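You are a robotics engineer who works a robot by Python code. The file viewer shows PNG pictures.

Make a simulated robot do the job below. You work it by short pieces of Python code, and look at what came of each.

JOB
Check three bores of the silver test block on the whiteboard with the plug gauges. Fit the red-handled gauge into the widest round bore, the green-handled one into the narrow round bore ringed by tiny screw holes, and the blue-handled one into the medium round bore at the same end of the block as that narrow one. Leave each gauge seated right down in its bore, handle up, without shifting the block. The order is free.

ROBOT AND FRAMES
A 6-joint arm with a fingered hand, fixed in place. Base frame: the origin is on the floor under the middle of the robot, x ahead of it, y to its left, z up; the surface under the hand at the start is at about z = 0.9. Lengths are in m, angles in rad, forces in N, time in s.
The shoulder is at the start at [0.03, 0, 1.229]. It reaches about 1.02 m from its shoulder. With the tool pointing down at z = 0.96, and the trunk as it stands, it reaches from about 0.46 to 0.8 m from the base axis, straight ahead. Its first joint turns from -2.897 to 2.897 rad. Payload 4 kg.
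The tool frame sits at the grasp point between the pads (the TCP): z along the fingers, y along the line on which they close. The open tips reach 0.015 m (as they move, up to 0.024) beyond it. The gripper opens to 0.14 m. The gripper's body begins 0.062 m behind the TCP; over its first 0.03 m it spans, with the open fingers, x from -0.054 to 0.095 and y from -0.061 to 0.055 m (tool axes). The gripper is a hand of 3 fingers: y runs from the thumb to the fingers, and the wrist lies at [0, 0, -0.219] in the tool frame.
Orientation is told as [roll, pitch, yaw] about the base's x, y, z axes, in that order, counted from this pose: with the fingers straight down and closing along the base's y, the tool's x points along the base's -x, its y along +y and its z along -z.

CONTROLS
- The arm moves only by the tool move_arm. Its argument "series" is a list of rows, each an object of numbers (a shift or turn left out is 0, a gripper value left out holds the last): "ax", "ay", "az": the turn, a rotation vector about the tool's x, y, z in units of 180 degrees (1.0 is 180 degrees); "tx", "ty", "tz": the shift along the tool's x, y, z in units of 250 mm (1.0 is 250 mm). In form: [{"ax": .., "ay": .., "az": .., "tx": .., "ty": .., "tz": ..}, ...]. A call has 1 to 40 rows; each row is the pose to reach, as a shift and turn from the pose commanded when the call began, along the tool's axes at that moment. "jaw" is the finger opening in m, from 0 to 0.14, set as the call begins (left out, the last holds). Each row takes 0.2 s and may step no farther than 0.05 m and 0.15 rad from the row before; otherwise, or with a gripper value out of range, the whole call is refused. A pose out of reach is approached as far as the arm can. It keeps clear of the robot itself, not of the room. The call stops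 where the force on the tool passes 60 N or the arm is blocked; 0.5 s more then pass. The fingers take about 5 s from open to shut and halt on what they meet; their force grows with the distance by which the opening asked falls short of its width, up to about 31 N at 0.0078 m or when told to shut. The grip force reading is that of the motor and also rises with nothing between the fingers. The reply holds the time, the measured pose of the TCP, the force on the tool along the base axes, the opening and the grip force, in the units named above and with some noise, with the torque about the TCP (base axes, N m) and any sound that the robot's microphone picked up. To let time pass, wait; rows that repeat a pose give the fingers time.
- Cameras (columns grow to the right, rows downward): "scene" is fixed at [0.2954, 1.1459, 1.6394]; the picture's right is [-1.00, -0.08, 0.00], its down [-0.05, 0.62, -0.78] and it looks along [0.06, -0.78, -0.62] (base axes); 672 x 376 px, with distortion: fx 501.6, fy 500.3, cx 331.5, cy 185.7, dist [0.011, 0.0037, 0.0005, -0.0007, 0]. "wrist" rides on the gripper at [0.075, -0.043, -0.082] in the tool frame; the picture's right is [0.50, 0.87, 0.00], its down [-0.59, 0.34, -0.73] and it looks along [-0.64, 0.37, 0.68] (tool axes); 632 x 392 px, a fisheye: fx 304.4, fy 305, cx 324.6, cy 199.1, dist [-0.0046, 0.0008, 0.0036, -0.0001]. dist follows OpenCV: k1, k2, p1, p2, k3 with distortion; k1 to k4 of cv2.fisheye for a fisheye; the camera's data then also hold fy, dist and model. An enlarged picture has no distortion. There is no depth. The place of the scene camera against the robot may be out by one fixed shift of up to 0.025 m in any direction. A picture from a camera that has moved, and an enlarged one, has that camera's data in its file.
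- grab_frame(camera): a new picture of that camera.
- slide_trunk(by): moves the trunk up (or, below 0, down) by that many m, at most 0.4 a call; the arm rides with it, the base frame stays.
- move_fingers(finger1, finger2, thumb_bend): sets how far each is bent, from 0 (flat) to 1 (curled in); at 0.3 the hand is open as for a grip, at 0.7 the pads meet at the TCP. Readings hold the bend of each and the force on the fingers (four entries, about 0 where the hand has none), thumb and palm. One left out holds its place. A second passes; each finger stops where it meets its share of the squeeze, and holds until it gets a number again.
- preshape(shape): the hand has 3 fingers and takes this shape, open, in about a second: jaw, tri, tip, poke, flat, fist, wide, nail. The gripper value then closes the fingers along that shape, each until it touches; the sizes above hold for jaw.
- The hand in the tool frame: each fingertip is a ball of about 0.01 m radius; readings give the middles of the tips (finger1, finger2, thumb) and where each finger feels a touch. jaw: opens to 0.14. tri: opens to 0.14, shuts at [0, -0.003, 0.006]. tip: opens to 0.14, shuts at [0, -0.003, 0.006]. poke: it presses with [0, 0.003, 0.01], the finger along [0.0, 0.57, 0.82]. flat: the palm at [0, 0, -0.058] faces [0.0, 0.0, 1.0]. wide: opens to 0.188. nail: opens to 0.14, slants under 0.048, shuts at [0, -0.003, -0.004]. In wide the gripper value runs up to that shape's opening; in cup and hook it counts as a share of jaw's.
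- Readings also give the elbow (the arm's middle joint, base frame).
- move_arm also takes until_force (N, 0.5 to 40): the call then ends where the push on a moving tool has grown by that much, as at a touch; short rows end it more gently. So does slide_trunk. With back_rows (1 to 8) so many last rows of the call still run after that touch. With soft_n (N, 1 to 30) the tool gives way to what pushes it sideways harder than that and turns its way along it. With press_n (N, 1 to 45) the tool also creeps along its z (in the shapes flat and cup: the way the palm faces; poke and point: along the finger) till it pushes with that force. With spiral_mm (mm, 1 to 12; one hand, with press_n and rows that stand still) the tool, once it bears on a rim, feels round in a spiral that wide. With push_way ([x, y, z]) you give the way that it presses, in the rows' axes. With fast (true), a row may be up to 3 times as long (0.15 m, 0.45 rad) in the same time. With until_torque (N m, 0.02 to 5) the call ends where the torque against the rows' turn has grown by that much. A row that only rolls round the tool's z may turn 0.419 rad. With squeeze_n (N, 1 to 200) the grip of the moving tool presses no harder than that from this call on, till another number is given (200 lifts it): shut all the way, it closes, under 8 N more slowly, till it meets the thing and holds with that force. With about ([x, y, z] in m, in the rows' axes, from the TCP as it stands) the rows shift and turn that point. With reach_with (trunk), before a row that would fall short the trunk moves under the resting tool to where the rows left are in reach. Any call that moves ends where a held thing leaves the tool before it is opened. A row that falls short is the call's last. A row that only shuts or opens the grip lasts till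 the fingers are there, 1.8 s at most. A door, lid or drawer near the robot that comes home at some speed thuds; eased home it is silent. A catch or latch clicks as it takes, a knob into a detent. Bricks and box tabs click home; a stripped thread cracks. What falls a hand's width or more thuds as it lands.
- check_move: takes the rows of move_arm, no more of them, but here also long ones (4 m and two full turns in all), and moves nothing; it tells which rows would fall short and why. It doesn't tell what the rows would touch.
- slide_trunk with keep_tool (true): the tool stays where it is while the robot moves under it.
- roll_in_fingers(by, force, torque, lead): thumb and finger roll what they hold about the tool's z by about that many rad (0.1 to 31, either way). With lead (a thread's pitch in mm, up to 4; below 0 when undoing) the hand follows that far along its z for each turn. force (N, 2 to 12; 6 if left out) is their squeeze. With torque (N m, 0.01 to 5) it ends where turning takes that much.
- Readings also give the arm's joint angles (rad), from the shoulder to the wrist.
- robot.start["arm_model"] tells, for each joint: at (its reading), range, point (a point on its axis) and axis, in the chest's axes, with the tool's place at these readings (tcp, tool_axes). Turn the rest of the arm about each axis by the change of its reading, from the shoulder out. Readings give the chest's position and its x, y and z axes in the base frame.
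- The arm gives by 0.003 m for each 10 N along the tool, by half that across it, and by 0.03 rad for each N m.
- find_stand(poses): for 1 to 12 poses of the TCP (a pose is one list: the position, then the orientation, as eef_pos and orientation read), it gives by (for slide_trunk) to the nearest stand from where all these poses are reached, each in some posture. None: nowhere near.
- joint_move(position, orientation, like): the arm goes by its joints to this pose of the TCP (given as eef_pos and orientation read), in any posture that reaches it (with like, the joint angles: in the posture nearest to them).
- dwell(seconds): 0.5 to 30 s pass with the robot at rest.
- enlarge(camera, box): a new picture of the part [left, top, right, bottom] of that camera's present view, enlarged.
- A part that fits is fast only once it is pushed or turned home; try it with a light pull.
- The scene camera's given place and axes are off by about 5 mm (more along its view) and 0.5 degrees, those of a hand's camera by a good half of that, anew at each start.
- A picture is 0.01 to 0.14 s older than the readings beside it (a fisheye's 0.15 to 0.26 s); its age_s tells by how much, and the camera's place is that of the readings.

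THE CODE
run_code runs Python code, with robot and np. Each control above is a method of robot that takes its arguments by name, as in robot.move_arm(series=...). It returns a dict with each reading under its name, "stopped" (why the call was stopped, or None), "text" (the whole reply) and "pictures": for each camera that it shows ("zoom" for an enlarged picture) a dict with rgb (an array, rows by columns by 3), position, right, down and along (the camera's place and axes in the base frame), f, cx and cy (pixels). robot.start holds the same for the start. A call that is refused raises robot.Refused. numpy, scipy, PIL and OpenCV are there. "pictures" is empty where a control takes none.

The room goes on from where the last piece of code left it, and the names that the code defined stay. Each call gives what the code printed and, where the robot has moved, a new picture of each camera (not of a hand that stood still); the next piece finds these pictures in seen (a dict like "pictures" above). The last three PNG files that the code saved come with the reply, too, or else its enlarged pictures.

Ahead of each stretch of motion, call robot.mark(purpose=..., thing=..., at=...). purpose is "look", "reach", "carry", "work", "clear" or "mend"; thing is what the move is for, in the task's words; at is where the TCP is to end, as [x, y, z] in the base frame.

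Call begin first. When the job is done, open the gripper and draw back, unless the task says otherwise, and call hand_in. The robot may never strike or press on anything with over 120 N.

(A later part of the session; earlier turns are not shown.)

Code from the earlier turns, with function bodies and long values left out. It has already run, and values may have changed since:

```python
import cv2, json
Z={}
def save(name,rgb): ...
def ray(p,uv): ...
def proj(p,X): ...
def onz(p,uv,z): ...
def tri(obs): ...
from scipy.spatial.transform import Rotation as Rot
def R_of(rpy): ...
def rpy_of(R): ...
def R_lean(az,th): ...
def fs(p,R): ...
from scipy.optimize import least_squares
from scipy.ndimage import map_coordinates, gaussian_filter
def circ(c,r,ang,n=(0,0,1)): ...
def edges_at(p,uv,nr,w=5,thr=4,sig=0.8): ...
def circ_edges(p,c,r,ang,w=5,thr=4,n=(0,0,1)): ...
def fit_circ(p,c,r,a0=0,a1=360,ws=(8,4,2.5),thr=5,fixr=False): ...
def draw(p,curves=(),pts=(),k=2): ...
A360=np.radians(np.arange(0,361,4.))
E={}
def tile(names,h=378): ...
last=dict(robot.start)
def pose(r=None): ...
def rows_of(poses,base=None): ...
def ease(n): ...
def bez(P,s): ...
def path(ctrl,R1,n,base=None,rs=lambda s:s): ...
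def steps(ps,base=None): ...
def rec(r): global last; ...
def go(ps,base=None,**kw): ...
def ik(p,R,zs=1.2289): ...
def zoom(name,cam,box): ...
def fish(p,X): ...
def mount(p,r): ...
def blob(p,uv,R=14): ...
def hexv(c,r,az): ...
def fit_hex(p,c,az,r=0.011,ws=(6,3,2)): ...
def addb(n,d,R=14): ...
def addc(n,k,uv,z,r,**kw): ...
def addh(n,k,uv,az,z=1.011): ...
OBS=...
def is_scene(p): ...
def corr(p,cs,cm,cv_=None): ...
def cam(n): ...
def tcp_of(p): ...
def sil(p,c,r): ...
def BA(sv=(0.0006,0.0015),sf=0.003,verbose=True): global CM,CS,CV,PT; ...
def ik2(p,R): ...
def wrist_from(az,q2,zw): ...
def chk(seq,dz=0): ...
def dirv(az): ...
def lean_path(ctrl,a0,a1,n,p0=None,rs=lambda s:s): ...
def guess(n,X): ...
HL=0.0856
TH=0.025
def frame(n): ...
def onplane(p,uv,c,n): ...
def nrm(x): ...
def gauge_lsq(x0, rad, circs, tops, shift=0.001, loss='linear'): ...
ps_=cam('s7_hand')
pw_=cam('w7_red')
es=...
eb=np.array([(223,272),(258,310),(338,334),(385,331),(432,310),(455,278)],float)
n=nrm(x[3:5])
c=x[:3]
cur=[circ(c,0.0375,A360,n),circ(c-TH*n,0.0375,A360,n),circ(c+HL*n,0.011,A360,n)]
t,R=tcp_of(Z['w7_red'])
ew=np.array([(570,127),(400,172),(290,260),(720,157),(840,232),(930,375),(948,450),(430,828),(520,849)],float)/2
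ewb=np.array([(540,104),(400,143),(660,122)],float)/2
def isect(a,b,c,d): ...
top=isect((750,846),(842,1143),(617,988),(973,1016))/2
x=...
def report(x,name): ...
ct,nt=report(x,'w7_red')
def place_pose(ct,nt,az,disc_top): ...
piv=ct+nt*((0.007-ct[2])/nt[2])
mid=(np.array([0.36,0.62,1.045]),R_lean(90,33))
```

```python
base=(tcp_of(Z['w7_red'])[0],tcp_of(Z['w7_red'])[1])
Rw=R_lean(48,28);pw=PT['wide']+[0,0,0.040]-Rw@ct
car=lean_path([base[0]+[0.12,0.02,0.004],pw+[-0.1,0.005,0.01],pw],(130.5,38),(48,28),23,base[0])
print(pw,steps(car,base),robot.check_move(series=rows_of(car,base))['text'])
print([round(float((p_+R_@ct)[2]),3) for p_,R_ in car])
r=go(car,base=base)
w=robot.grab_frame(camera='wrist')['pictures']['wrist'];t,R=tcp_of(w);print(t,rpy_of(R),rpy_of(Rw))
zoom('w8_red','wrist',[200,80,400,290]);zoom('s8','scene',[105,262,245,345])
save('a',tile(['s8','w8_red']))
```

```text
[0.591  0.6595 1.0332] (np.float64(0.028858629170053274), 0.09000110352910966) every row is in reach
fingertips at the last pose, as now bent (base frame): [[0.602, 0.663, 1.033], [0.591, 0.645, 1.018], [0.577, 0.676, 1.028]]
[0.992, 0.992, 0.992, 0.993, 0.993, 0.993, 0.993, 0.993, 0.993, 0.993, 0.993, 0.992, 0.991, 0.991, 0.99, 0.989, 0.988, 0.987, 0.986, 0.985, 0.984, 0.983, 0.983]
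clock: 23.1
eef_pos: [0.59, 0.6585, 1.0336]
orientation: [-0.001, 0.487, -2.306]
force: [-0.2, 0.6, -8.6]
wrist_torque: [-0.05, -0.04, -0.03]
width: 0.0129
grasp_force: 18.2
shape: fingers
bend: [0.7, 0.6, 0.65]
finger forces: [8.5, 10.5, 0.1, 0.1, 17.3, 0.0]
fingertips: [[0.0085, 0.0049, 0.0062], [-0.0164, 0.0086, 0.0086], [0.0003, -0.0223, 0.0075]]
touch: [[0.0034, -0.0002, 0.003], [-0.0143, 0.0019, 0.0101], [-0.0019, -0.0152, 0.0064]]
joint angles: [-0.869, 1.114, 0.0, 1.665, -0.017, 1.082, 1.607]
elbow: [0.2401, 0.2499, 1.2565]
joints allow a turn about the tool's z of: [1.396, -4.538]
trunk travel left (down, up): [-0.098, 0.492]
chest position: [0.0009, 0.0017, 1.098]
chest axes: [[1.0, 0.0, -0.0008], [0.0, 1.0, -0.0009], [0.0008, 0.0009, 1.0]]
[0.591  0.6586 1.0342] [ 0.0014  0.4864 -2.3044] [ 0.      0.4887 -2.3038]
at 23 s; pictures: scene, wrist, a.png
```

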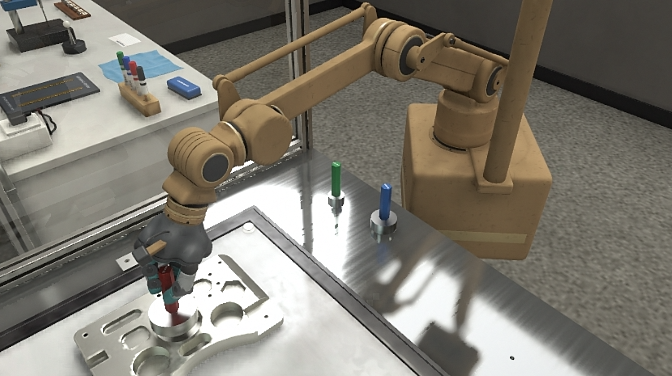

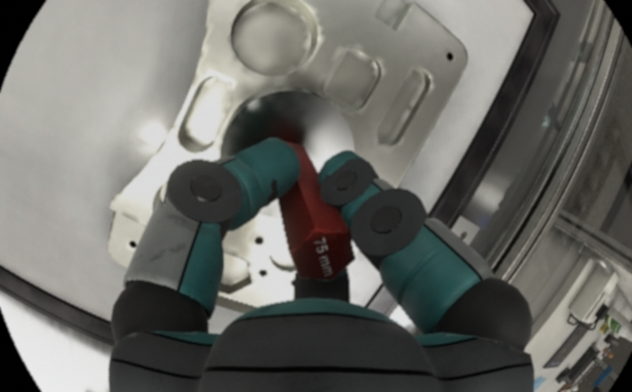

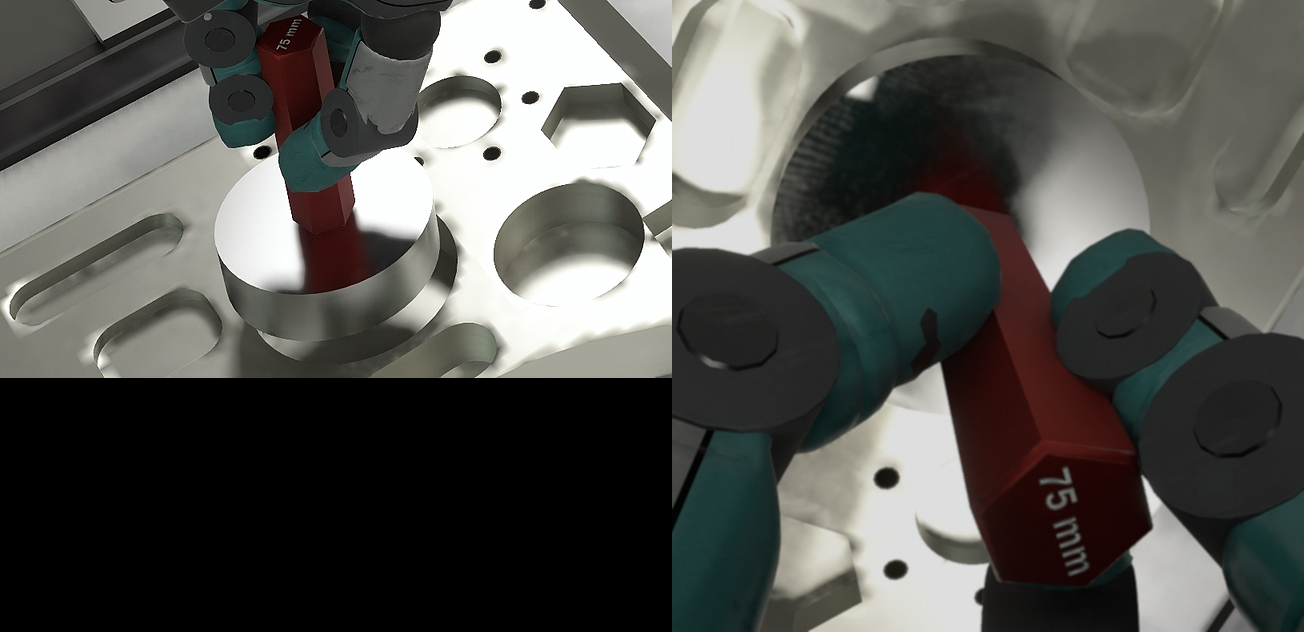

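```python
def zoom_at(name,w,X,half=35):
    u=fish(w,X);return zoom(name,'wrist',[max(0,u[0]-half),max(0,u[1]-half),min(632,u[0]+half),min(392,u[1]+half)])
def add_hole(name,k):
    p=corr(Z[name],CS,CM);uv=proj(p,PT[k]);rp=np.linalg.norm(proj(p,circ(PT[k],0.003,A360))-uv,axis=1).max()
    for i in range(3): uv2=blob(Z[name],uv if i==0 else uv2,int(rp*(2.2 if i==0 else 1.6)))
    OBS.append((name,k,uv2,max(0.5,rp/25)));print(name,k,(onz(p,uv2,PT[k][2])-PT[k]))
for k in ('h2','h4','r5'):
    zoom_at('w8_'+k,w,PT[k]);add_hole('w8_'+k,k)
add_hole('w8_r5','r6')
BA()
for key in E:
    if isinstance(key,tuple):
        n_,k=key;c=PT[k];P=onplane(cam(n_),E[key],c,np.array([0,0,1.]));print(key,round(2000*np.linalg.norm(P-c,axis=1).mean(),2),end='; ')
zoom('s8b','scene',[120,288,232,351])
pw_=cam('w8_red');ps_=cam('s8b');t,R=tcp_of(Z['w8_red'])
top=isect((375,449),(421,585),(308,515),(480,528))
c=t+R@ct;n=R@nt;x=np.r_[c,n[:2]/n[2],0,0,0]
def refine(x,rad,specs,tops,ws=(8,4,2.5),shift=0.0004):
    for w_ in ws:
        n=nrm(x[3:5]);circs=[]
        for p,h,a0,a1,isS in specs:
            e=circ_edges(p,x[:3]+h*n+(x[5:8] if isS else 0),rad,np.radians(np.arange(a0,a1,2.)),w_,4,n)
            if len(e): circs.append((p,h,e,0.0002 if h==0 else 0.0006,isS))
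        s_=gauge_lsq(x,rad,circs,tops,shift,'cauchy');x=s_.x
    return x,circs,s_
def show(x,rad,p,bore,circs=()):
    n=nrm(x[3:5]);c=x[:3]+(x[5:8] if p['position'][1]>1.1 else 0)
    e=[q for cc in circs if cc[0] is p for q in cc[2]]
    return draw(p,[circ(c,rad,A360,n),circ(c-TH*n,rad,A360,n),circ(c+HL*n,0.011,A360,n),circ(PT[bore],rad,A360)],e)
x,circs,s_=refine(x,0.0377,[(pw_,0,-60,150,0),(ps_,0,20,220,1)],[(pw_,top,0.0001,0)])
print();ct,nt=report(x,'w8_red');print('bottom-bore',x[:3]-TH*nrm(x[3:5])-PT['wide'])
save('a',show(x,0.0377,ps_,'wide',circs));save('b',show(x,0.0377,pw_,'wide',circs));save('c',show(x,0.0377,cam('s8'),'wide'))
```

```text
w8_h2 h2 [-0.0031 -0.0041  0.    ]
w8_h4 h4 [-0.0013 -0.0023  0.    ]
w8_r5 r5 [-0.0024 -0.0035  0.    ]
Traceback (most recent call last):
  File "code35", line 10, in <module>
    add_hole('w8_r5','r6')
    ~~~~~~~~^^^^^^^^^^^^^^
  File "code35", line 6, in add_hole
    for i in range(3): uv2=blob(Z[name],uv if i==0 else uv2,int(rp*(2.2 if i==0 else 1.6)))
                           ~~~~^^^^^^^^^^^^^^^^^^^^^^^^^^^^^^^^^^^^^^^^^^^^^^^^^^^^^^^^^^^^
  File "code16", line 6, in blob
    return np.array([x+(wt*xx).sum()/wt.sum(),y+(wt*yy).sum()/wt.sum()])
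                        ~~^~~
ValueError: operands could not be broadcast together with shapes (123,135) (135,135)
at 23 s; pictures: 432_zoom.png, 433_zoom.png, 434_zoom.png
```

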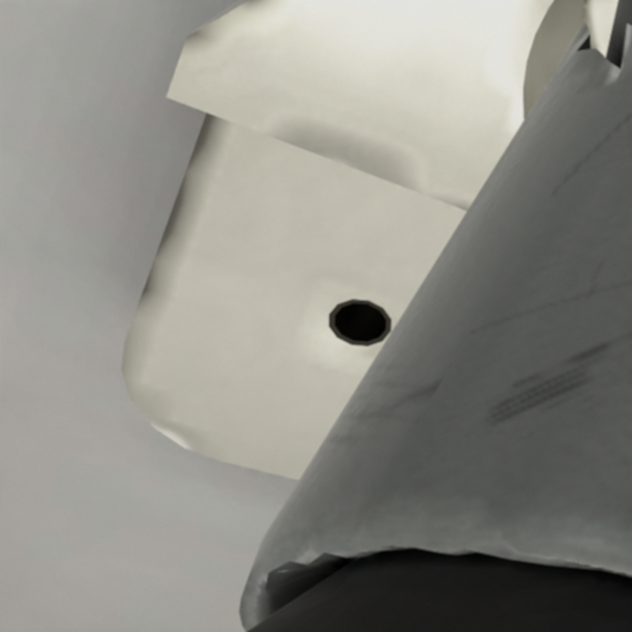

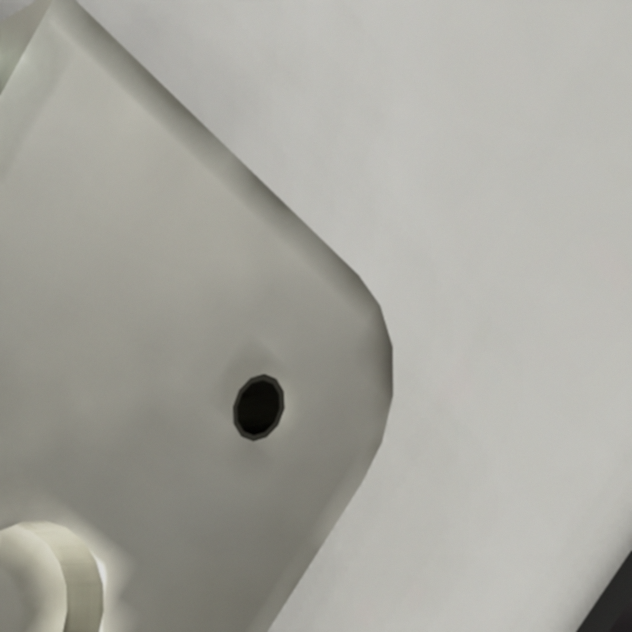

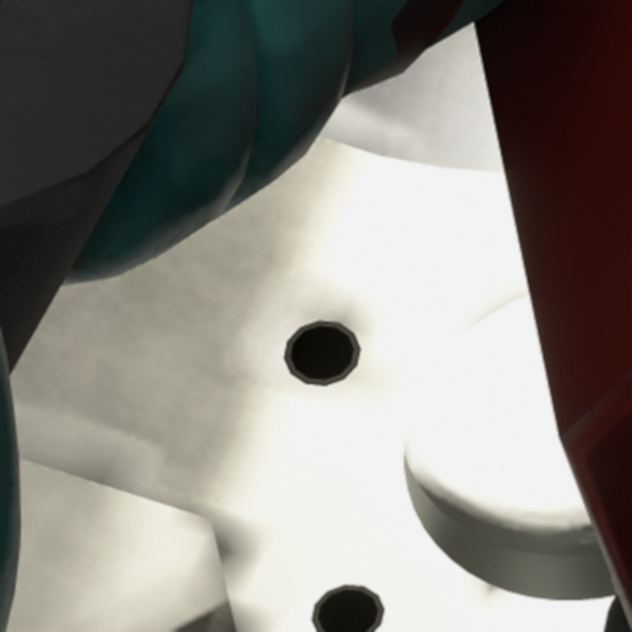

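```python
OBS[:]=[o for o in OBS if not o[0].startswith('w8_')]
def blob2(p,uv,rp):
    g=gaussian_filter(p['rgb'].astype(float).mean(2),1.0);yy,xx=np.mgrid[:g.shape[0],:g.shape[1]]
    dog=gaussian_filter(g,rp*0.5)-gaussian_filter(g,rp*1.1);dog[np.hypot(xx-uv[0],yy-uv[1])>2.2*rp]=0
    y,x_=np.unravel_index(dog.argmin(),g.shape);d=np.hypot(xx-x_,yy-y)
    bg=np.median(g[(d>1.2*rp)&(d<1.5*rp)]);m=((g<g[y,x_]+0.68*(bg-g[y,x_]))&(d<1.6*rp)).astype(np.uint8)
    nl,lab,st,ce=cv2.connectedComponentsWithStats(m);return ce[lab[y,x_]],st[lab[y,x_],4]/(np.pi*rp*rp)
def add_hole(name,k):
    p=corr(Z[name],CS,CM);uv=proj(p,PT[k]);rp=np.linalg.norm(proj(p,circ(PT[k],0.003,A360))-uv,axis=1).mean()
    uv2,a=blob2(Z[name],uv,rp);OBS.append((name,k,uv2,max(0.5,rp/30)));print(name,k,uv2,round(a,2),(onz(p,uv2,PT[k][2])-PT[k]))
zoom_at('w8_r6',w,PT['r6'])
for k in ('h2','h4','r5','r6'): add_hole('w8_'+k,k)
BA()
for key in E:
    if isinstance(key,tuple):
        n_,k=key;c=PT[k];P=onplane(cam(n_),E[key],c,np.array([0,0,1.]));print(key,round(2000*np.linalg.norm(P-c,axis=1).mean(),2),end='; ')
zoom('s8b','scene',[120,288,232,351])
pw_=cam('w8_red');ps_=cam('s8b');t,R=tcp_of(Z['w8_red'])
top=isect((375,449),(421,585),(308,515),(480,528))
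c=t+R@ct;n=R@nt;x=np.r_[c,n[:2]/n[2],0,0,0]
def refine(x,rad,specs,tops,ws=(8,4,2.5),shift=0.0004):
    for w_ in ws:
        n=nrm(x[3:5]);circs=[]
        for p,h,a0,a1,isS in specs:
            e=circ_edges(p,x[:3]+h*n+(x[5:8] if isS else 0),rad,np.radians(np.arange(a0,a1,2.)),w_,4,n)
            if len(e): circs.append((p,h,e,0.0002 if h==0 else 0.0006,isS))
        s_=gauge_lsq(x,rad,circs,tops,shift,'cauchy');x=s_.x
    return x,circs,s_
def show(x,rad,p,bore,circs=()):
    n=nrm(x[3:5]);c=x[:3]+(x[5:8] if p['position'][1]>1.1 else 0)
    e=[q for cc in circs if cc[0] is p for q in cc[2]]
    return draw(p,[circ(c,rad,A360,n),circ(c-TH*n,rad,A360,n),circ(c+HL*n,0.011,A360,n),circ(PT[bore],rad,A360)],e)
x,circs,s_=refine(x,0.0377,[(pw_,0,-60,150,0),(ps_,0,20,220,1)],[(pw_,top,0.0001,0)],ws=(10,6,4,2.5))
print();ct,nt=report(x,'w8_red');print('bottom-bore',x[:3]-TH*nrm(x[3:5])-PT['wide'])
save('a',show(x,0.0377,ps_,'wide',circs));save('b',show(x,0.0377,pw_,'wide',circs));save('c',show(x,0.0377,cam('s8'),'wide'))
```

```text
w8_h2 h2 [359.6445 322.1681] 1.32 [-0.0033 -0.0034  0.    ]
w8_h4 h4 [258.0099 407.086 ] 1.32 [-0.0014 -0.0023  0.    ]
w8_r5 r5 [321.8974 352.4955] 1.38 [-0.0024 -0.0035  0.    ]
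w8_r6 r6 [323.8306 342.6885] 1.36 [-0.0025 -0.0038  0.    ]
cost 25.002959235241246 
CS [ 0.0082  0.0072 -0.0133  0.0061  0.0007  0.0049 -0.0009] [0.0019 0.0013 0.003  0.0009 0.0019 0.0012 0.0026] 
CM [ 0.0004 -0.0011 -0.004  -0.0027  0.0028 -0.0012 -0.0014] [0.0005 0.0005 0.0012 0.0012 0.0012 0.0017 0.0016]
0 [-0.0001  0.0004 -0.0005  0.0002  0.0013  0.0003]
1 [-0.0004 -0.      0.0002 -0.0047  0.0009  0.0043]
2 [-0.0003 -0.0002  0.0014  0.     -0.0004 -0.0012]
3 [ 0.0009 -0.0005 -0.0001 -0.0005 -0.0007 -0.0001]
9 [ 0.0002  0.0003 -0.0004  0.0009 -0.0005 -0.001 ]
blue_d [0.238  0.3502 0.9274] [0.0006 0.0005 0.0011]
blue_t [0.238  0.3501 1.0125] [0.0006 0.0005 0.0011]
corner [0.5255 0.321  0.9211] [0.0008 0.0007 0.0013]
green_d [0.3457 0.2795 0.9274] [0.0006 0.0005 0.0011]
green_t [0.3457 0.2795 1.0125] [0.0006 0.0005 0.0011]
med [0.5064 0.6402 0.9455] [0.0006 0.0006 0.0012]
narrow [0.5673 0.5808 0.9455] [0.0006 0.0006 0.0012]
red2_d [0.162  0.6084 0.9275] [0.0007 0.0006 0.0011]
red_d [0.1885 0.5597 0.9275] [0.0006 0.0006 0.0011]
red_t [0.1885 0.5596 1.0125] [0.0006 0.0006 0.0011]
spot [0.0265 0.6582 0.9025] [0.0009 0.0009 0.0012]
wide [0.582  0.6612 0.9456] [0.0007 0.0007 0.0012]
[] [ 0.2914 -1.1365]
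('s_red', 'red_d') 75.03; ('s_blue', 'blue_d') 56.03; ('s_green', 'green_d') 37.04; ('w_blue', 'blue_d') 56.01; ('w_green', 'green_d') 37.0; ('w1_red', 'red_d') 75.09; ('w1_blue', 'blue_d') 56.12; ('s_wide', 'wide') 74.97; ('s_med', 'med') 55.94; ('s_narrow', 'narrow') 36.88; ('w_block2', 'wide') 74.65; ('w_block2', 'med') 55.8; ('w_block2', 'narrow') 36.7; ('w1_block', 'wide') 74.69; ('w1_block', 'med') 55.87; ('s2_red', 'red2_d') 75.03; ('w2_red', 'red2_d') 75.04; ('w3_red', 'red2_d') 74.82; 
[ 0.585   0.664   0.9842 -0.0265 -0.0876  0.0001 -0.0023 -0.0008] tilt 5.23 axis in tool [ 0.3926  0.0401 -0.9188] lean 23.24 disc top in tool [-0.0234 -0.0081  0.0442]
bottom-bore [0.0036 0.005  0.0138]
at 23 s; pictures: a.png, b.png, c.png
```

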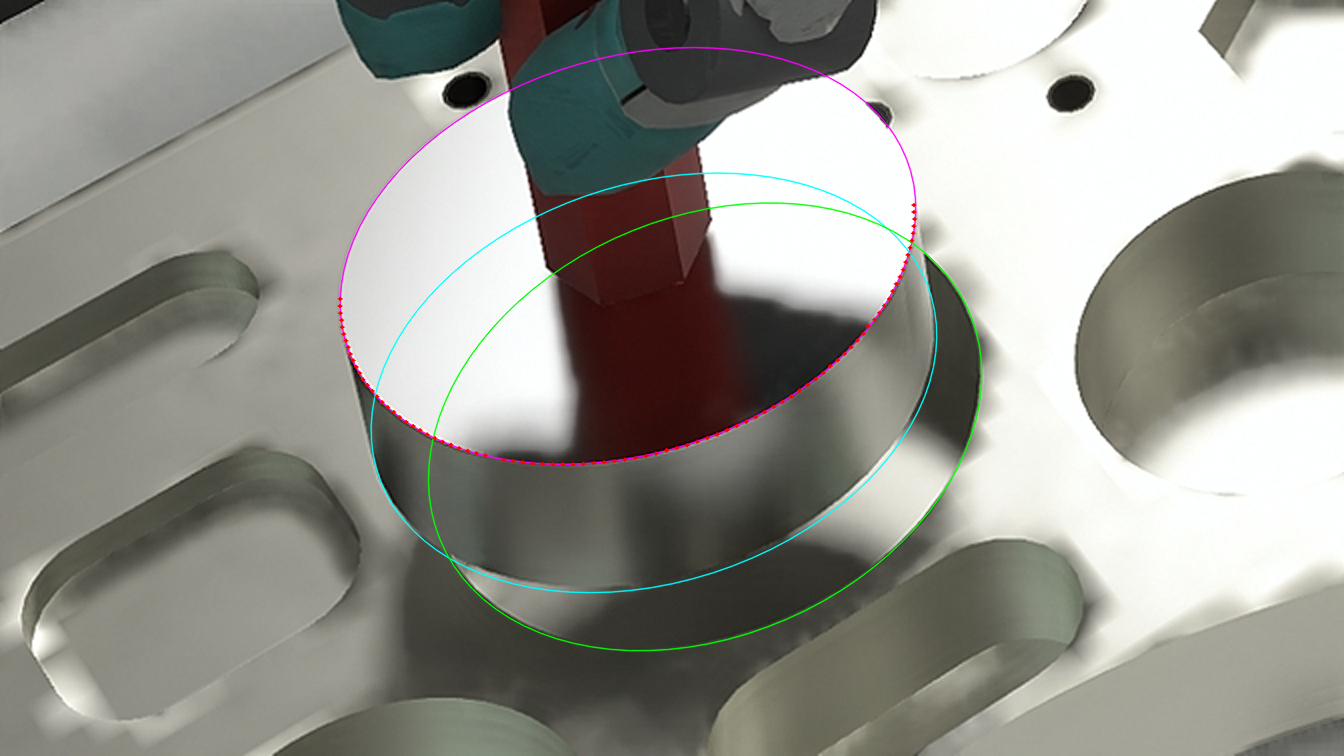

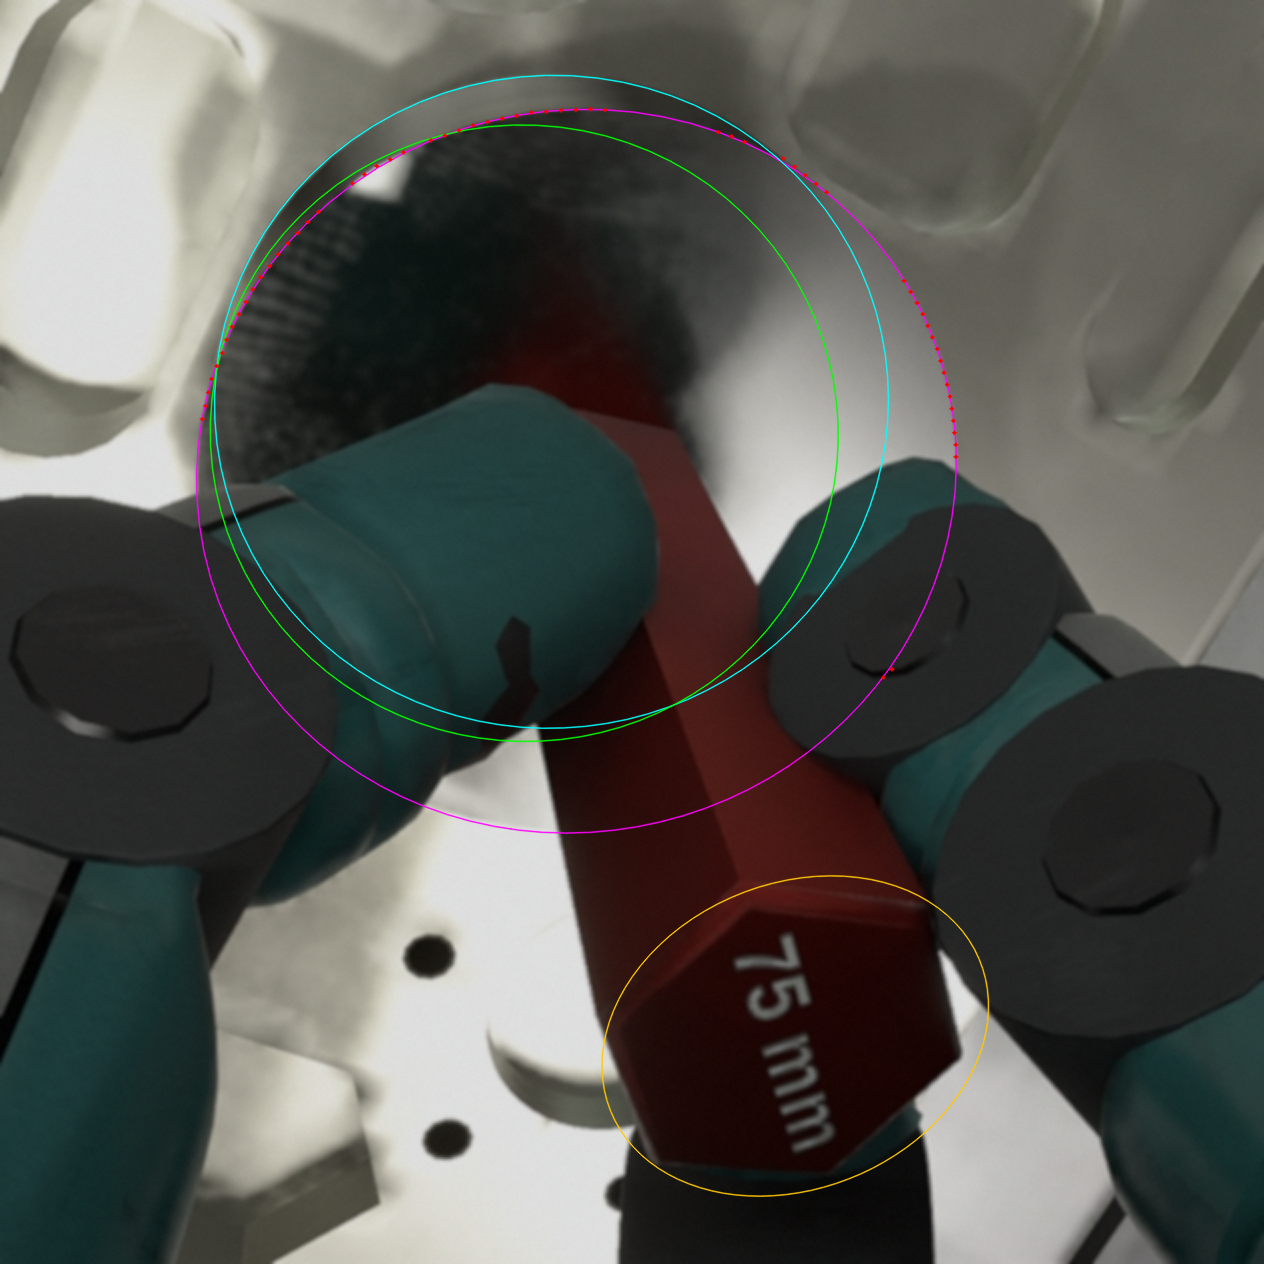

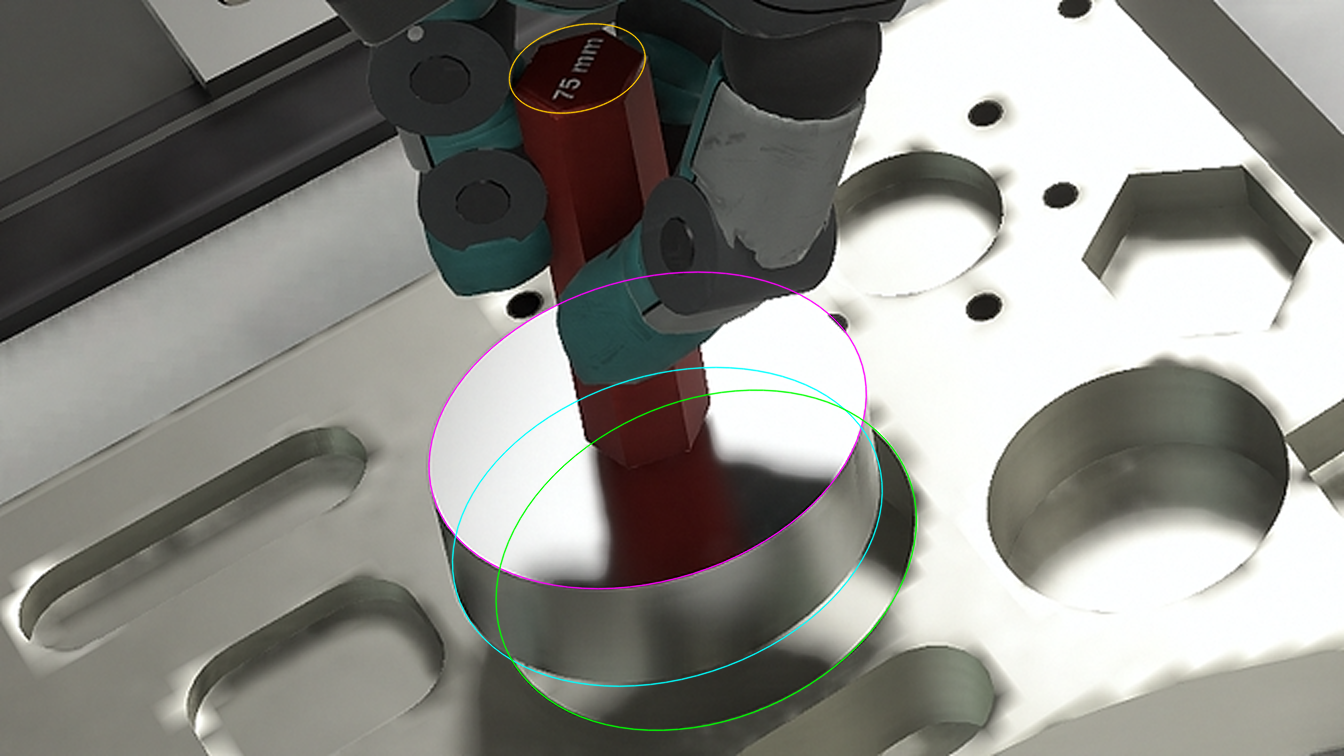

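```python
HL=0.0851
s8=cam('s8');tops=[(pw_,top,0.0001,0),(s8,np.array([291.,36.5]),0.0003,1)]
x,circs,s_=refine(x,0.0375,[(pw_,0,-45,120,0),(pw_,0,195,215,0),(ps_,0,-40,205,1)],tops,ws=(6,4,2.5),shift=0.0002)
ct,nt=report(x,'w8_red');print('bottom-bore',x[:3]-TH*nrm(x[3:5])-PT['wide'],np.median(abs(s_.fun)),s_.fun[-9:])
print('scene only',gauge_lsq(x,0.0375,[c for c in circs if c[4]],tops[1:],1e-5,'cauchy').x)
print('wrist only',gauge_lsq(x,0.0375,[c for c in circs if not c[4]],tops[:1],1e-5,'cauchy').x)
base=tcp_of(Z['w8_red'])
piv=ct+nt*((0.007-ct[2])/nt[2]);print(piv,np.linalg.norm(piv-ct))
for th in (16,18,19,20,21,22,23):
    n_=np.array([np.sin(np.radians(th)),0.04,-np.cos(np.radians(th))]);n_/=np.linalg.norm(n_);c_=piv-n_*np.linalg.norm(piv-ct)
    sq=[place_pose(c_,n_,46,PT['wide']+[0,0,h]) for h in (0.03,0.025,0.002)]
    print(th,ik2(*sq[1])[5:],robot.check_move(series=rows_of(sq,base))['text'][:110])
print(ik2(*base))
el=np.array(last['elbow']);wv=base[0]-0.219*base[1][:,2];print(np.linalg.norm(el-[0.031,0.001,1.098]),np.linalg.norm(wv-el))
zoom('t1','scene',[316,195,356,218]);save('a',cv2.resize(Z['t1']['rgb'],None,fx=1.5,fy=1.5))
```

```text
[ 0.5849  0.6643  0.9852 -0.0305 -0.0874 -0.0005 -0.0012  0.    ] tilt 5.29 axis in tool [ 0.3903  0.037  -0.9199] lean 23.08 disc top in tool [-0.0228 -0.0084  0.0434]
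bottom-bore [0.0036 0.0052 0.0148] 0.14372867176135062 [ 4.1757 -0.2432  0.106  -3.2503  3.15    0.1762 -2.6006 -5.7653  0.0656]
scene only [ 0.5844  0.6631  0.9852 -0.0308 -0.0867 -0.      0.     -0.    ]
wrist only [ 0.585   0.6643  0.9848 -0.0266 -0.0914  0.      0.      0.    ]
[-0.0074 -0.0069  0.007 ] 0.03952194331921164
16 [0.8166 0.8061 0.131 ] would fall short: row 1, 2, 3 (row 1: the arm is stretched; short by 0.004 m and 0.087 rad; no clear posture r
18 [0.8088 0.7984 0.1289] would fall short: row 2, 3 (row 2: the arm is stretched; short by 0.007 m and 0.035 rad; the last pose is in r
19 [0.8049 0.7947 0.1278] would fall short: row 2 (row 2: the arm is stretched; short by 0.005 m and 0.017 rad; the last pose is in reac
20 [0.801  0.7909 0.1266] every row is in reach
fingertips at the last pose, as now bent (base frame): [[0.601, 0.666, 0.994], [0.59, 0.
21 [0.7971 0.7872 0.1253] every row is in reach
fingertips at the last pose, as now bent (base frame): [[0.601, 0.666, 0.994], [0.59, 0.
22 [0.7932 0.7834 0.124 ] every row is in reach
fingertips at the last pose, as now bent (base frame): [[0.6, 0.666, 0.994], [0.59, 0.64
23 [0.7893 0.7797 0.1226] every row is in reach
fingertips at the last pose, as now bent (base frame): [[0.6, 0.666, 0.994], [0.59, 0.64
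[-0.8711  1.1869  0.4136 -0.0174  1.4792  0.7736  0.7627  0.1293]
0.36165766962695534 0.43731652274075455
at 23 s; pictures: scene, wrist, a.png
```

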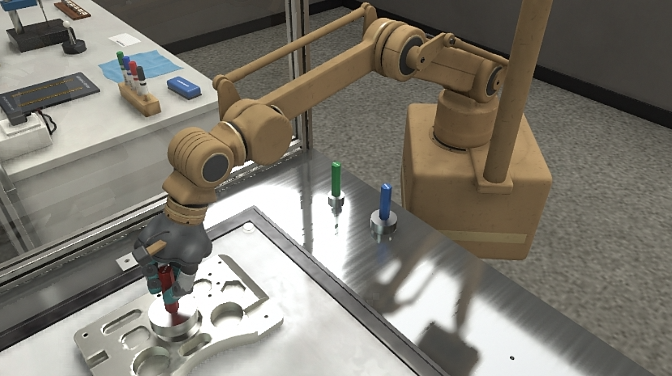

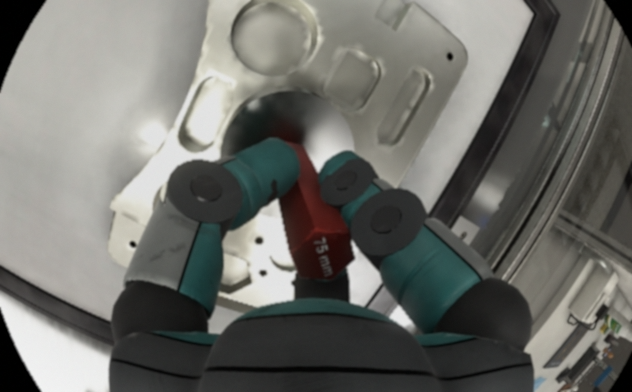

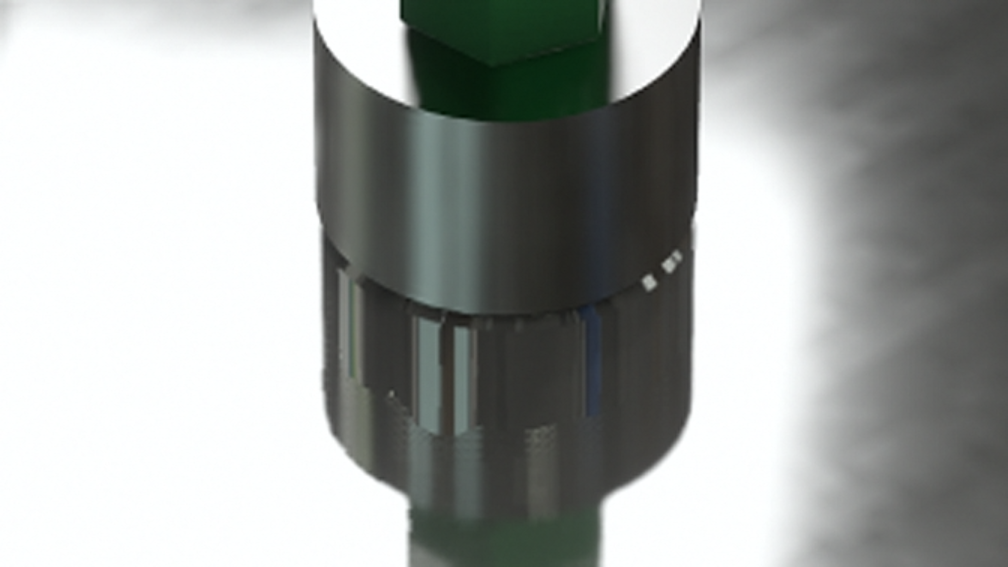

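```python
zoom('w8_red2','wrist',[200,80,400,290])
for n_ in ('w8_red','w8_h2','w8_r6','w8_red2'): print(Z[n_]['position'],Z[n_]['along'],Z[n_]['f'],Z[n_]['cx'],Z[n_]['cy'])
for n_ in ('w8_red','w8_red2'):
    p=cam(n_)
    for k in ('r5','r6'):
        uv,_=blob2(p,proj(p,PT[k]),11);print(n_,k,uv,onz(p,uv,PT[k][2])-PT[k])
p=cam('s8b')
for k in ('r5','h3'):
    uv,_=blob2(p,proj(p,PT[k]),9);print(k,uv,onz(p,uv,PT[k][2])-PT[k])
pw2=cam('w8_red2')
x2,circs,s_=refine(x,0.0375,[(pw2,0,-45,120,0),(pw2,0,195,215,0),(ps_,0,-40,205,1)],tops[1:],ws=(6,4,2.5),shift=0.0002);report(x2,'w8_red2')
save('a',tile(['w8_red','w8_red2']))
```

```text
[0.5775 0.7085 1.1417] [ 0.1093 -0.4285 -0.8969] 825.8 395.6 362.1
[0.5775 0.7085 1.1417] [ 0.1093 -0.4285 -0.8969] 1639.2 1567.0 37.6
[0.5775 0.7085 1.1417] [ 0.1093 -0.4285 -0.8969] 2357.6 815.1 -249.3
[0.5775 0.7085 1.1417] [ 0.1093 -0.4285 -0.8969] 825.8 395.6 362.1
w8_red r5 [214.2603 477.5423] [-0.      0.0001  0.    ]
w8_red r6 [223.1558 569.2764] [-0.0001  0.0001  0.    ]
w8_red2 r5 [214.2603 477.5423] [-0.      0.0001  0.    ]
w8_red2 r6 [223.1629 569.2506] [-0.0001  0.0001  0.    ]
r5 [535.107   46.1662] [-0.     -0.0001 -0.    ]
h3 [233.5455  44.8235] [-0.0001 -0.      0.    ]
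[ 0.585   0.6643  0.9846 -0.0321 -0.0873 -0.0004 -0.0015  0.    ] tilt 5.31 axis in tool [ 0.3894  0.0357 -0.9204] lean 23.02 disc top in tool [-0.023  -0.0083  0.0439]
at 23 s; pictures: a.png
```

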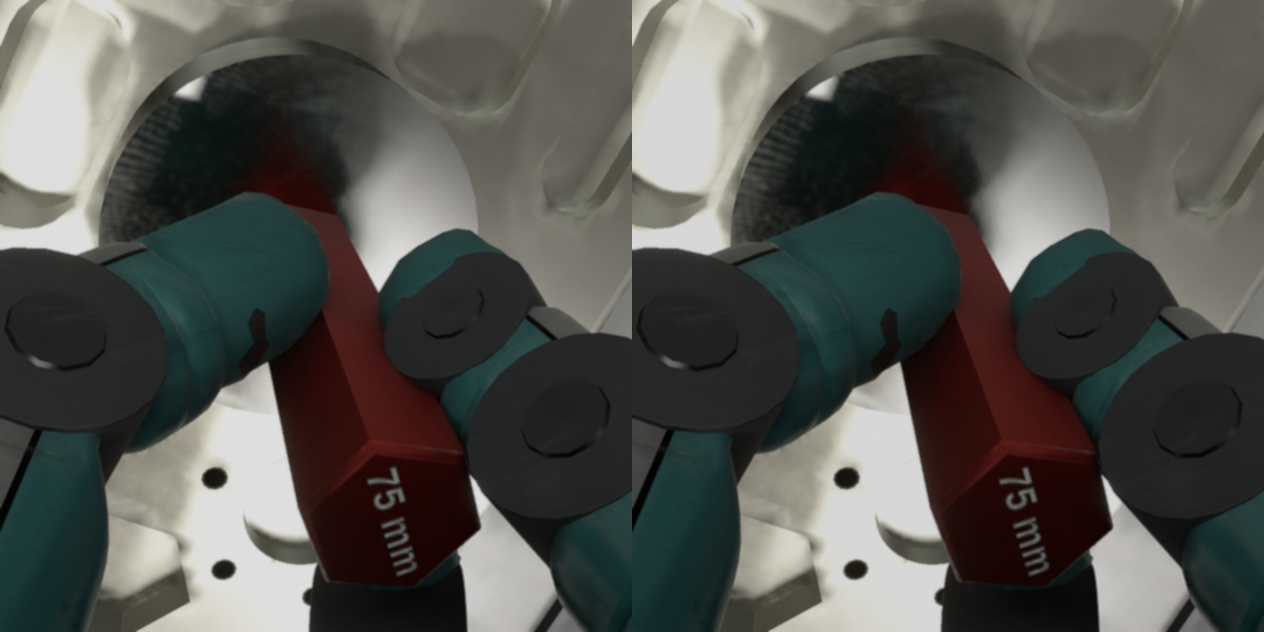

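```python
t,R=tcp_of(Z['w8_red']);base=(t,R)
c=np.array([0.5845,0.6634,0.9852]);n=nrm([-0.030,-0.088])
o=dirv(48);l=dirv(48-90);zu=np.array([0,0,1.])
def tiltrot(a_o,a_l): return Rot.from_rotvec(np.cross(zu,o)*np.radians(a_o)+np.cross(zu,l)*np.radians(a_l)).as_matrix()
pv=c+0.0395*n
dR=tiltrot(4.3,-2.5);n2=tiltrot(3.0,-2.0)@n
pv2=PT['wide']+0.0003*o+[0,0,0.0045]+(0.0395+TH)*n2
R2=dR@R;t2=pv2-dR@(pv-t)
ps=path([t2],R2,6,base=base);print(n2,t2,ik2(t2,R2),robot.check_move(series=rows_of(ps,base))['text'])
r=go(ps,base=base)
def measure_pics(tag,holes,sbox,sbox2):
    w=robot.grab_frame(camera='wrist')['pictures']['wrist']
    zoom('w'+tag,'wrist',[200,80,400,300]);zoom('s'+tag,'scene',sbox);zoom('s'+tag+'b','scene',sbox2)
    for k in holes: zoom_at('w'+tag+k,w,PT[k])
    return w
w=measure_pics('9',('h2','h4','r5','r6'),[105,262,245,345],[120,290,232,353])
print(tcp_of(w),R2)
save('a',tile(['s9','w9']));save('b',cv2.resize(tile(['w9h2','w9h4','w9r5','w9r6']),None,fx=.5,fy=.5))
```

```text
[-0.0208 -0.0255  0.9995] [0.5887 0.6593 1.0241] [-0.8843  1.3299  0.1614 -0.0599  1.6647  0.7872  0.777   0.1262] every row is in reach
fingertips at the last pose, as now bent (base frame): [[0.6, 0.664, 1.022], [0.589, 0.645, 1.01], [0.575, 0.676, 1.016]]
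clock: 24.7
eef_pos: [0.5892, 0.6606, 1.0232]
orientation: [0.047, 0.412, -2.283]
force: [0.6, 0.2, -8.4]
wrist_torque: [-0.03, -0.08, 0.01]
width: 0.0128
grasp_force: 17.7
shape: fingers
bend: [0.7, 0.6, 0.65]
finger forces: [8.3, 10.1, 0.0, 0.0, 17.4, 0.0]
fingertips: [[0.0089, 0.0048, 0.0049], [-0.0164, 0.0086, 0.0086], [-0.0001, -0.0207, 0.0067]]
touch: [[0.0039, -0.0009, 0.0028], [-0.0136, 0.0014, 0.0093], [-0.0017, -0.0132, 0.0062]]
joint angles: [-0.883, 1.201, 0.0, 1.587, -0.063, 1.161, 1.618]
elbow: [0.2465, 0.2615, 1.2342]
joints allow a turn about the tool's z of: [1.396, -4.538]
trunk travel left (down, up): [-0.098, 0.492]
chest position: [0.0009, 0.0019, 1.098]
chest axes: [[1.0, 0.0, -0.0009], [0.0, 1.0, -0.0011], [0.0009, 0.0011, 1.0]]
(array([0.5876, 0.6597, 1.0241]), array([[ 0.6004,  0.7428,  0.2964],
       [ 0.6929, -0.6682,  0.2711],
       [ 0.3994,  0.0426, -0.9158]])) [[ 0.5996  0.7427  0.298 ]
 [ 0.6935 -0.6681  0.2697]
 [ 0.3994  0.0449 -0.9157]]
at 25 s; pictures: scene, wrist, a.png, b.png
```

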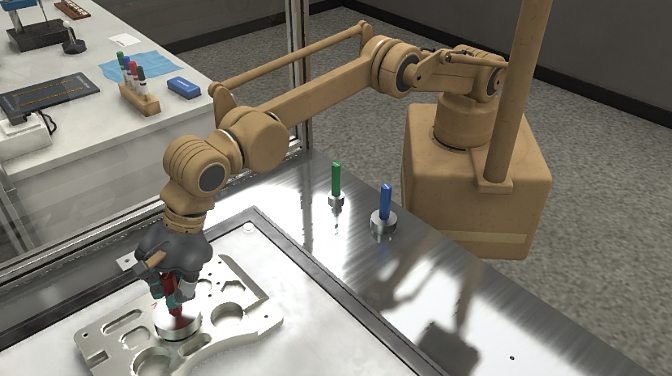

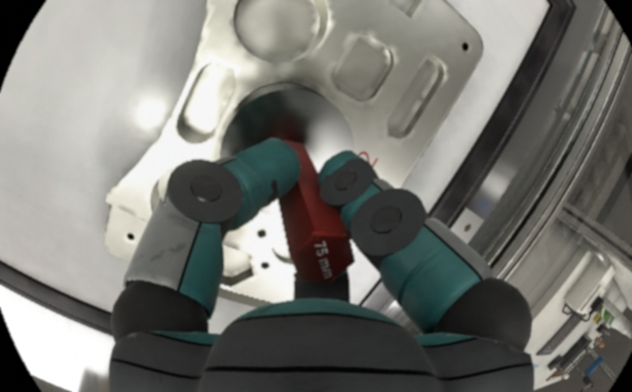

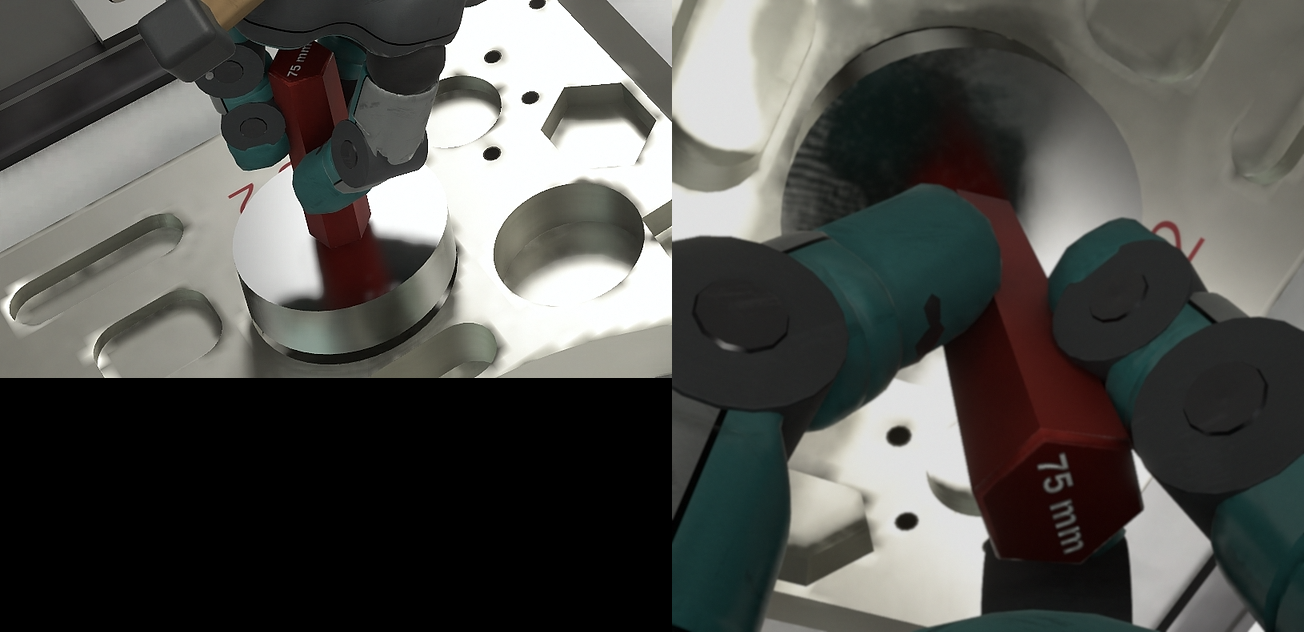

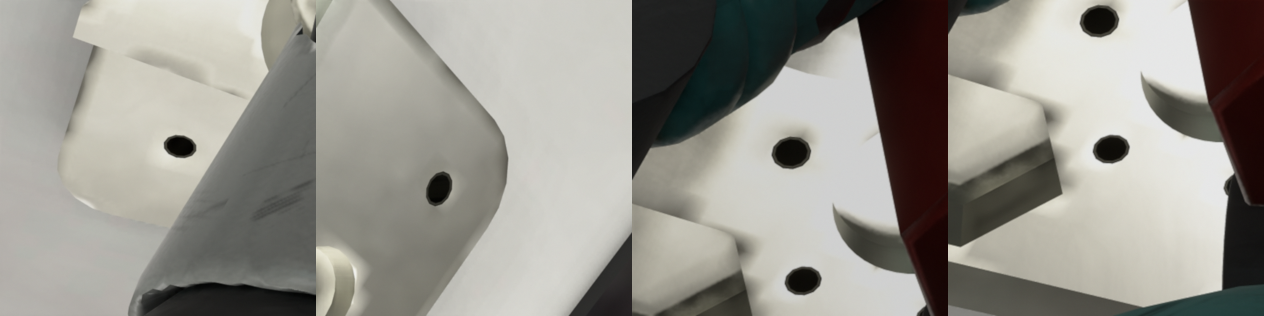

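```python
for k in ('h2','h4','r5','r6'): add_hole('w9'+k,k)
BA(verbose=False)
pw_=cam('w9');ps_=cam('s9b');s9=cam('s9')
top=isect((375,437),(411,564),(312,500),(472,510))
x=np.r_[pv2-0.0395*n2,n2[:2]/n2[2],0,0,0]
tops=[(pw_,top,0.0002,0),(s9,np.array([302.,59.]),0.0005,1)]
x,circs,s_=refine(x,0.0375,[(pw_,0,-45,120,0),(pw_,0,195,215,0),(ps_,0,0,205,1)],tops,ws=(9,6,4,2.5),shift=0.0004)
ct,nt=report(x,'w9');print('bottom-bore',x[:3]-TH*nrm(x[3:5])-PT['wide'],np.median(abs(s_.fun)),s_.fun[-9:])
for nm,fl in (('scene',1),('wrist',0)):
    y=gauge_lsq(x,0.0375,[c for c in circs if c[4]==fl],[q for q in tops if q[3]==fl],1e-5,'cauchy').x;print(nm,y[:5],y[:3]-TH*nrm(y[3:5])-PT['wide'])
save('a',show(x,0.0375,ps_,'wide',circs))
```

```text
w9h2 h2 [359.7829 292.6396] 1.29 [-0.0008  0.001   0.    ]
w9h4 h4 [245.5347 377.3001] 1.29 [-0.0008  0.0012  0.    ]
w9r5 r5 [318.4469 304.7698] 1.38 [-0.0006  0.0011  0.    ]
w9r6 r6 [326.0225 297.9973] 1.35 [-0.0007  0.0009  0.    ]
cost 27.236585290124765 
CS [ 0.0087  0.0078 -0.0129  0.0062  0.0001  0.0043 -0.0009] [0.0018 0.0012 0.0029 0.0009 0.0018 0.0011 0.0026] 
CM [ 0.0003 -0.0012 -0.0034 -0.0024  0.0031 -0.0018 -0.0014] [0.0005 0.0005 0.0012 0.0012 0.0012 0.0015 0.0015]
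0 [-0.0001  0.0004 -0.0006  0.0004  0.0012  0.0006]
1 [-0.0005  0.      0.0002 -0.0048  0.0011  0.0046]
2 [-0.0004 -0.0001  0.0015 -0.     -0.0002 -0.001 ]
3 [ 0.0008 -0.0006 -0.0001 -0.0005 -0.0007 -0.0001]
9 [ 0.      0.0008 -0.0004  0.001  -0.0001 -0.0008]
10 [ 0.0003 -0.0005  0.      0.0001 -0.0007 -0.0002]
[ 0.5813  0.661   0.9742 -0.0182 -0.0335 -0.0001 -0.0001 -0.    ] tilt 2.18 axis in tool [ 0.365   0.0515 -0.9296] lean 21.63 disc top in tool [-0.0229 -0.0077  0.0442]
bottom-bore [-0.0002  0.0002  0.0041] 0.1923080841346493 [ 1.0577 -0.2119  0.0121 -1.6293 -0.7977 -0.0563 -0.2027 -0.1527 -0.0449]
scene [ 0.5814  0.6605  0.9736 -0.0206 -0.0322] [ 0.0001 -0.0003  0.0036]
wrist [ 0.5813  0.661   0.974  -0.0158 -0.0359] [-0.0002  0.0003  0.004 ]
at 25 s; pictures: a.png
```

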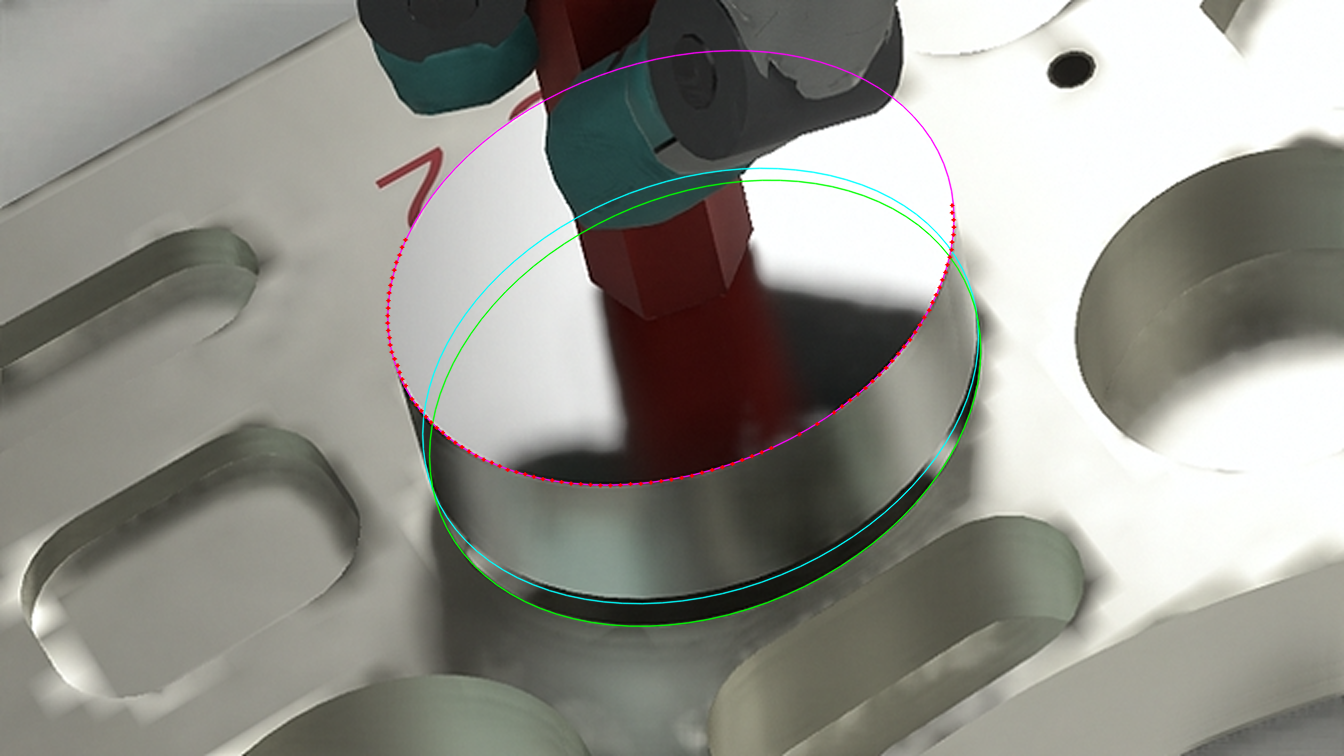

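```python
base=tcp_of(Z['w9']);t,R=base
ds=np.r_[0.002,0.004,0.0055,0.007,0.0085,0.010,0.012,0.0145,0.017,0.0195,0.022,0.024,0.026,0.028,0.0295,0.031,0.032]
ps=[(t+np.array([0.0012,0.0021,0])*np.clip((d-0.005)/0.008,0,1)-[0,0,d],R) for d in ds]
robot.mark(purpose='work',thing='red-handled gauge into the widest round bore',at=[float(v) for v in ps[-1][0]])
r=go(ps,base=base,until_force=15)
w=measure_pics('10',(),[115,272,255,355],[124,290,236,353])
print(tcp_of(w)[0]-t)
save('a',tile(['s10','w10']))
```

```text
clock: 27.4
eef_pos: [0.5889, 0.6591, 1.0137]
orientation: [0.048, 0.411, -2.284]
force: [1.6, -2.2, -4.1]
wrist_torque: [-0.07, -0.11, -0.01]
width: 0.0161
grasp_force: 5.3
shape: fingers
bend: [0.72, 0.62, 0.61]
finger forces: [0.6, 5.9, 0.0, 0.1, 3.9, 0.0]
fingertips: [[0.0084, 0.0052, 0.005], [-0.0138, 0.0084, 0.0079], [0.0003, -0.0246, 0.0046]]
touch: [[0.0024, -0.0036, 0.0018], [-0.0107, 0.0004, 0.009], [-0.0023, -0.0183, 0.0047]]
joint angles: [-0.881, 1.213, 0.0, 1.604, -0.063, 1.161, 1.618]
elbow: [0.2455, 0.2628, 1.225]
joints allow a turn about the tool's z of: [1.396, -4.538]
trunk travel left (down, up): [-0.098, 0.492]
chest position: [0.0006, 0.0014, 1.0979]
chest axes: [[1.0, 0.0005, -0.0006], [-0.0005, 1.0, -0.0006], [0.0006, 0.0006, 1.0]]
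stopped in row 11: the force on the tool changed by as much as was asked; the commanded pose now lies on the row's line, as far along as the tool got
[ 0.002  -0.0004 -0.0112]
at 27 s; pictures: scene, wrist, a.png
```

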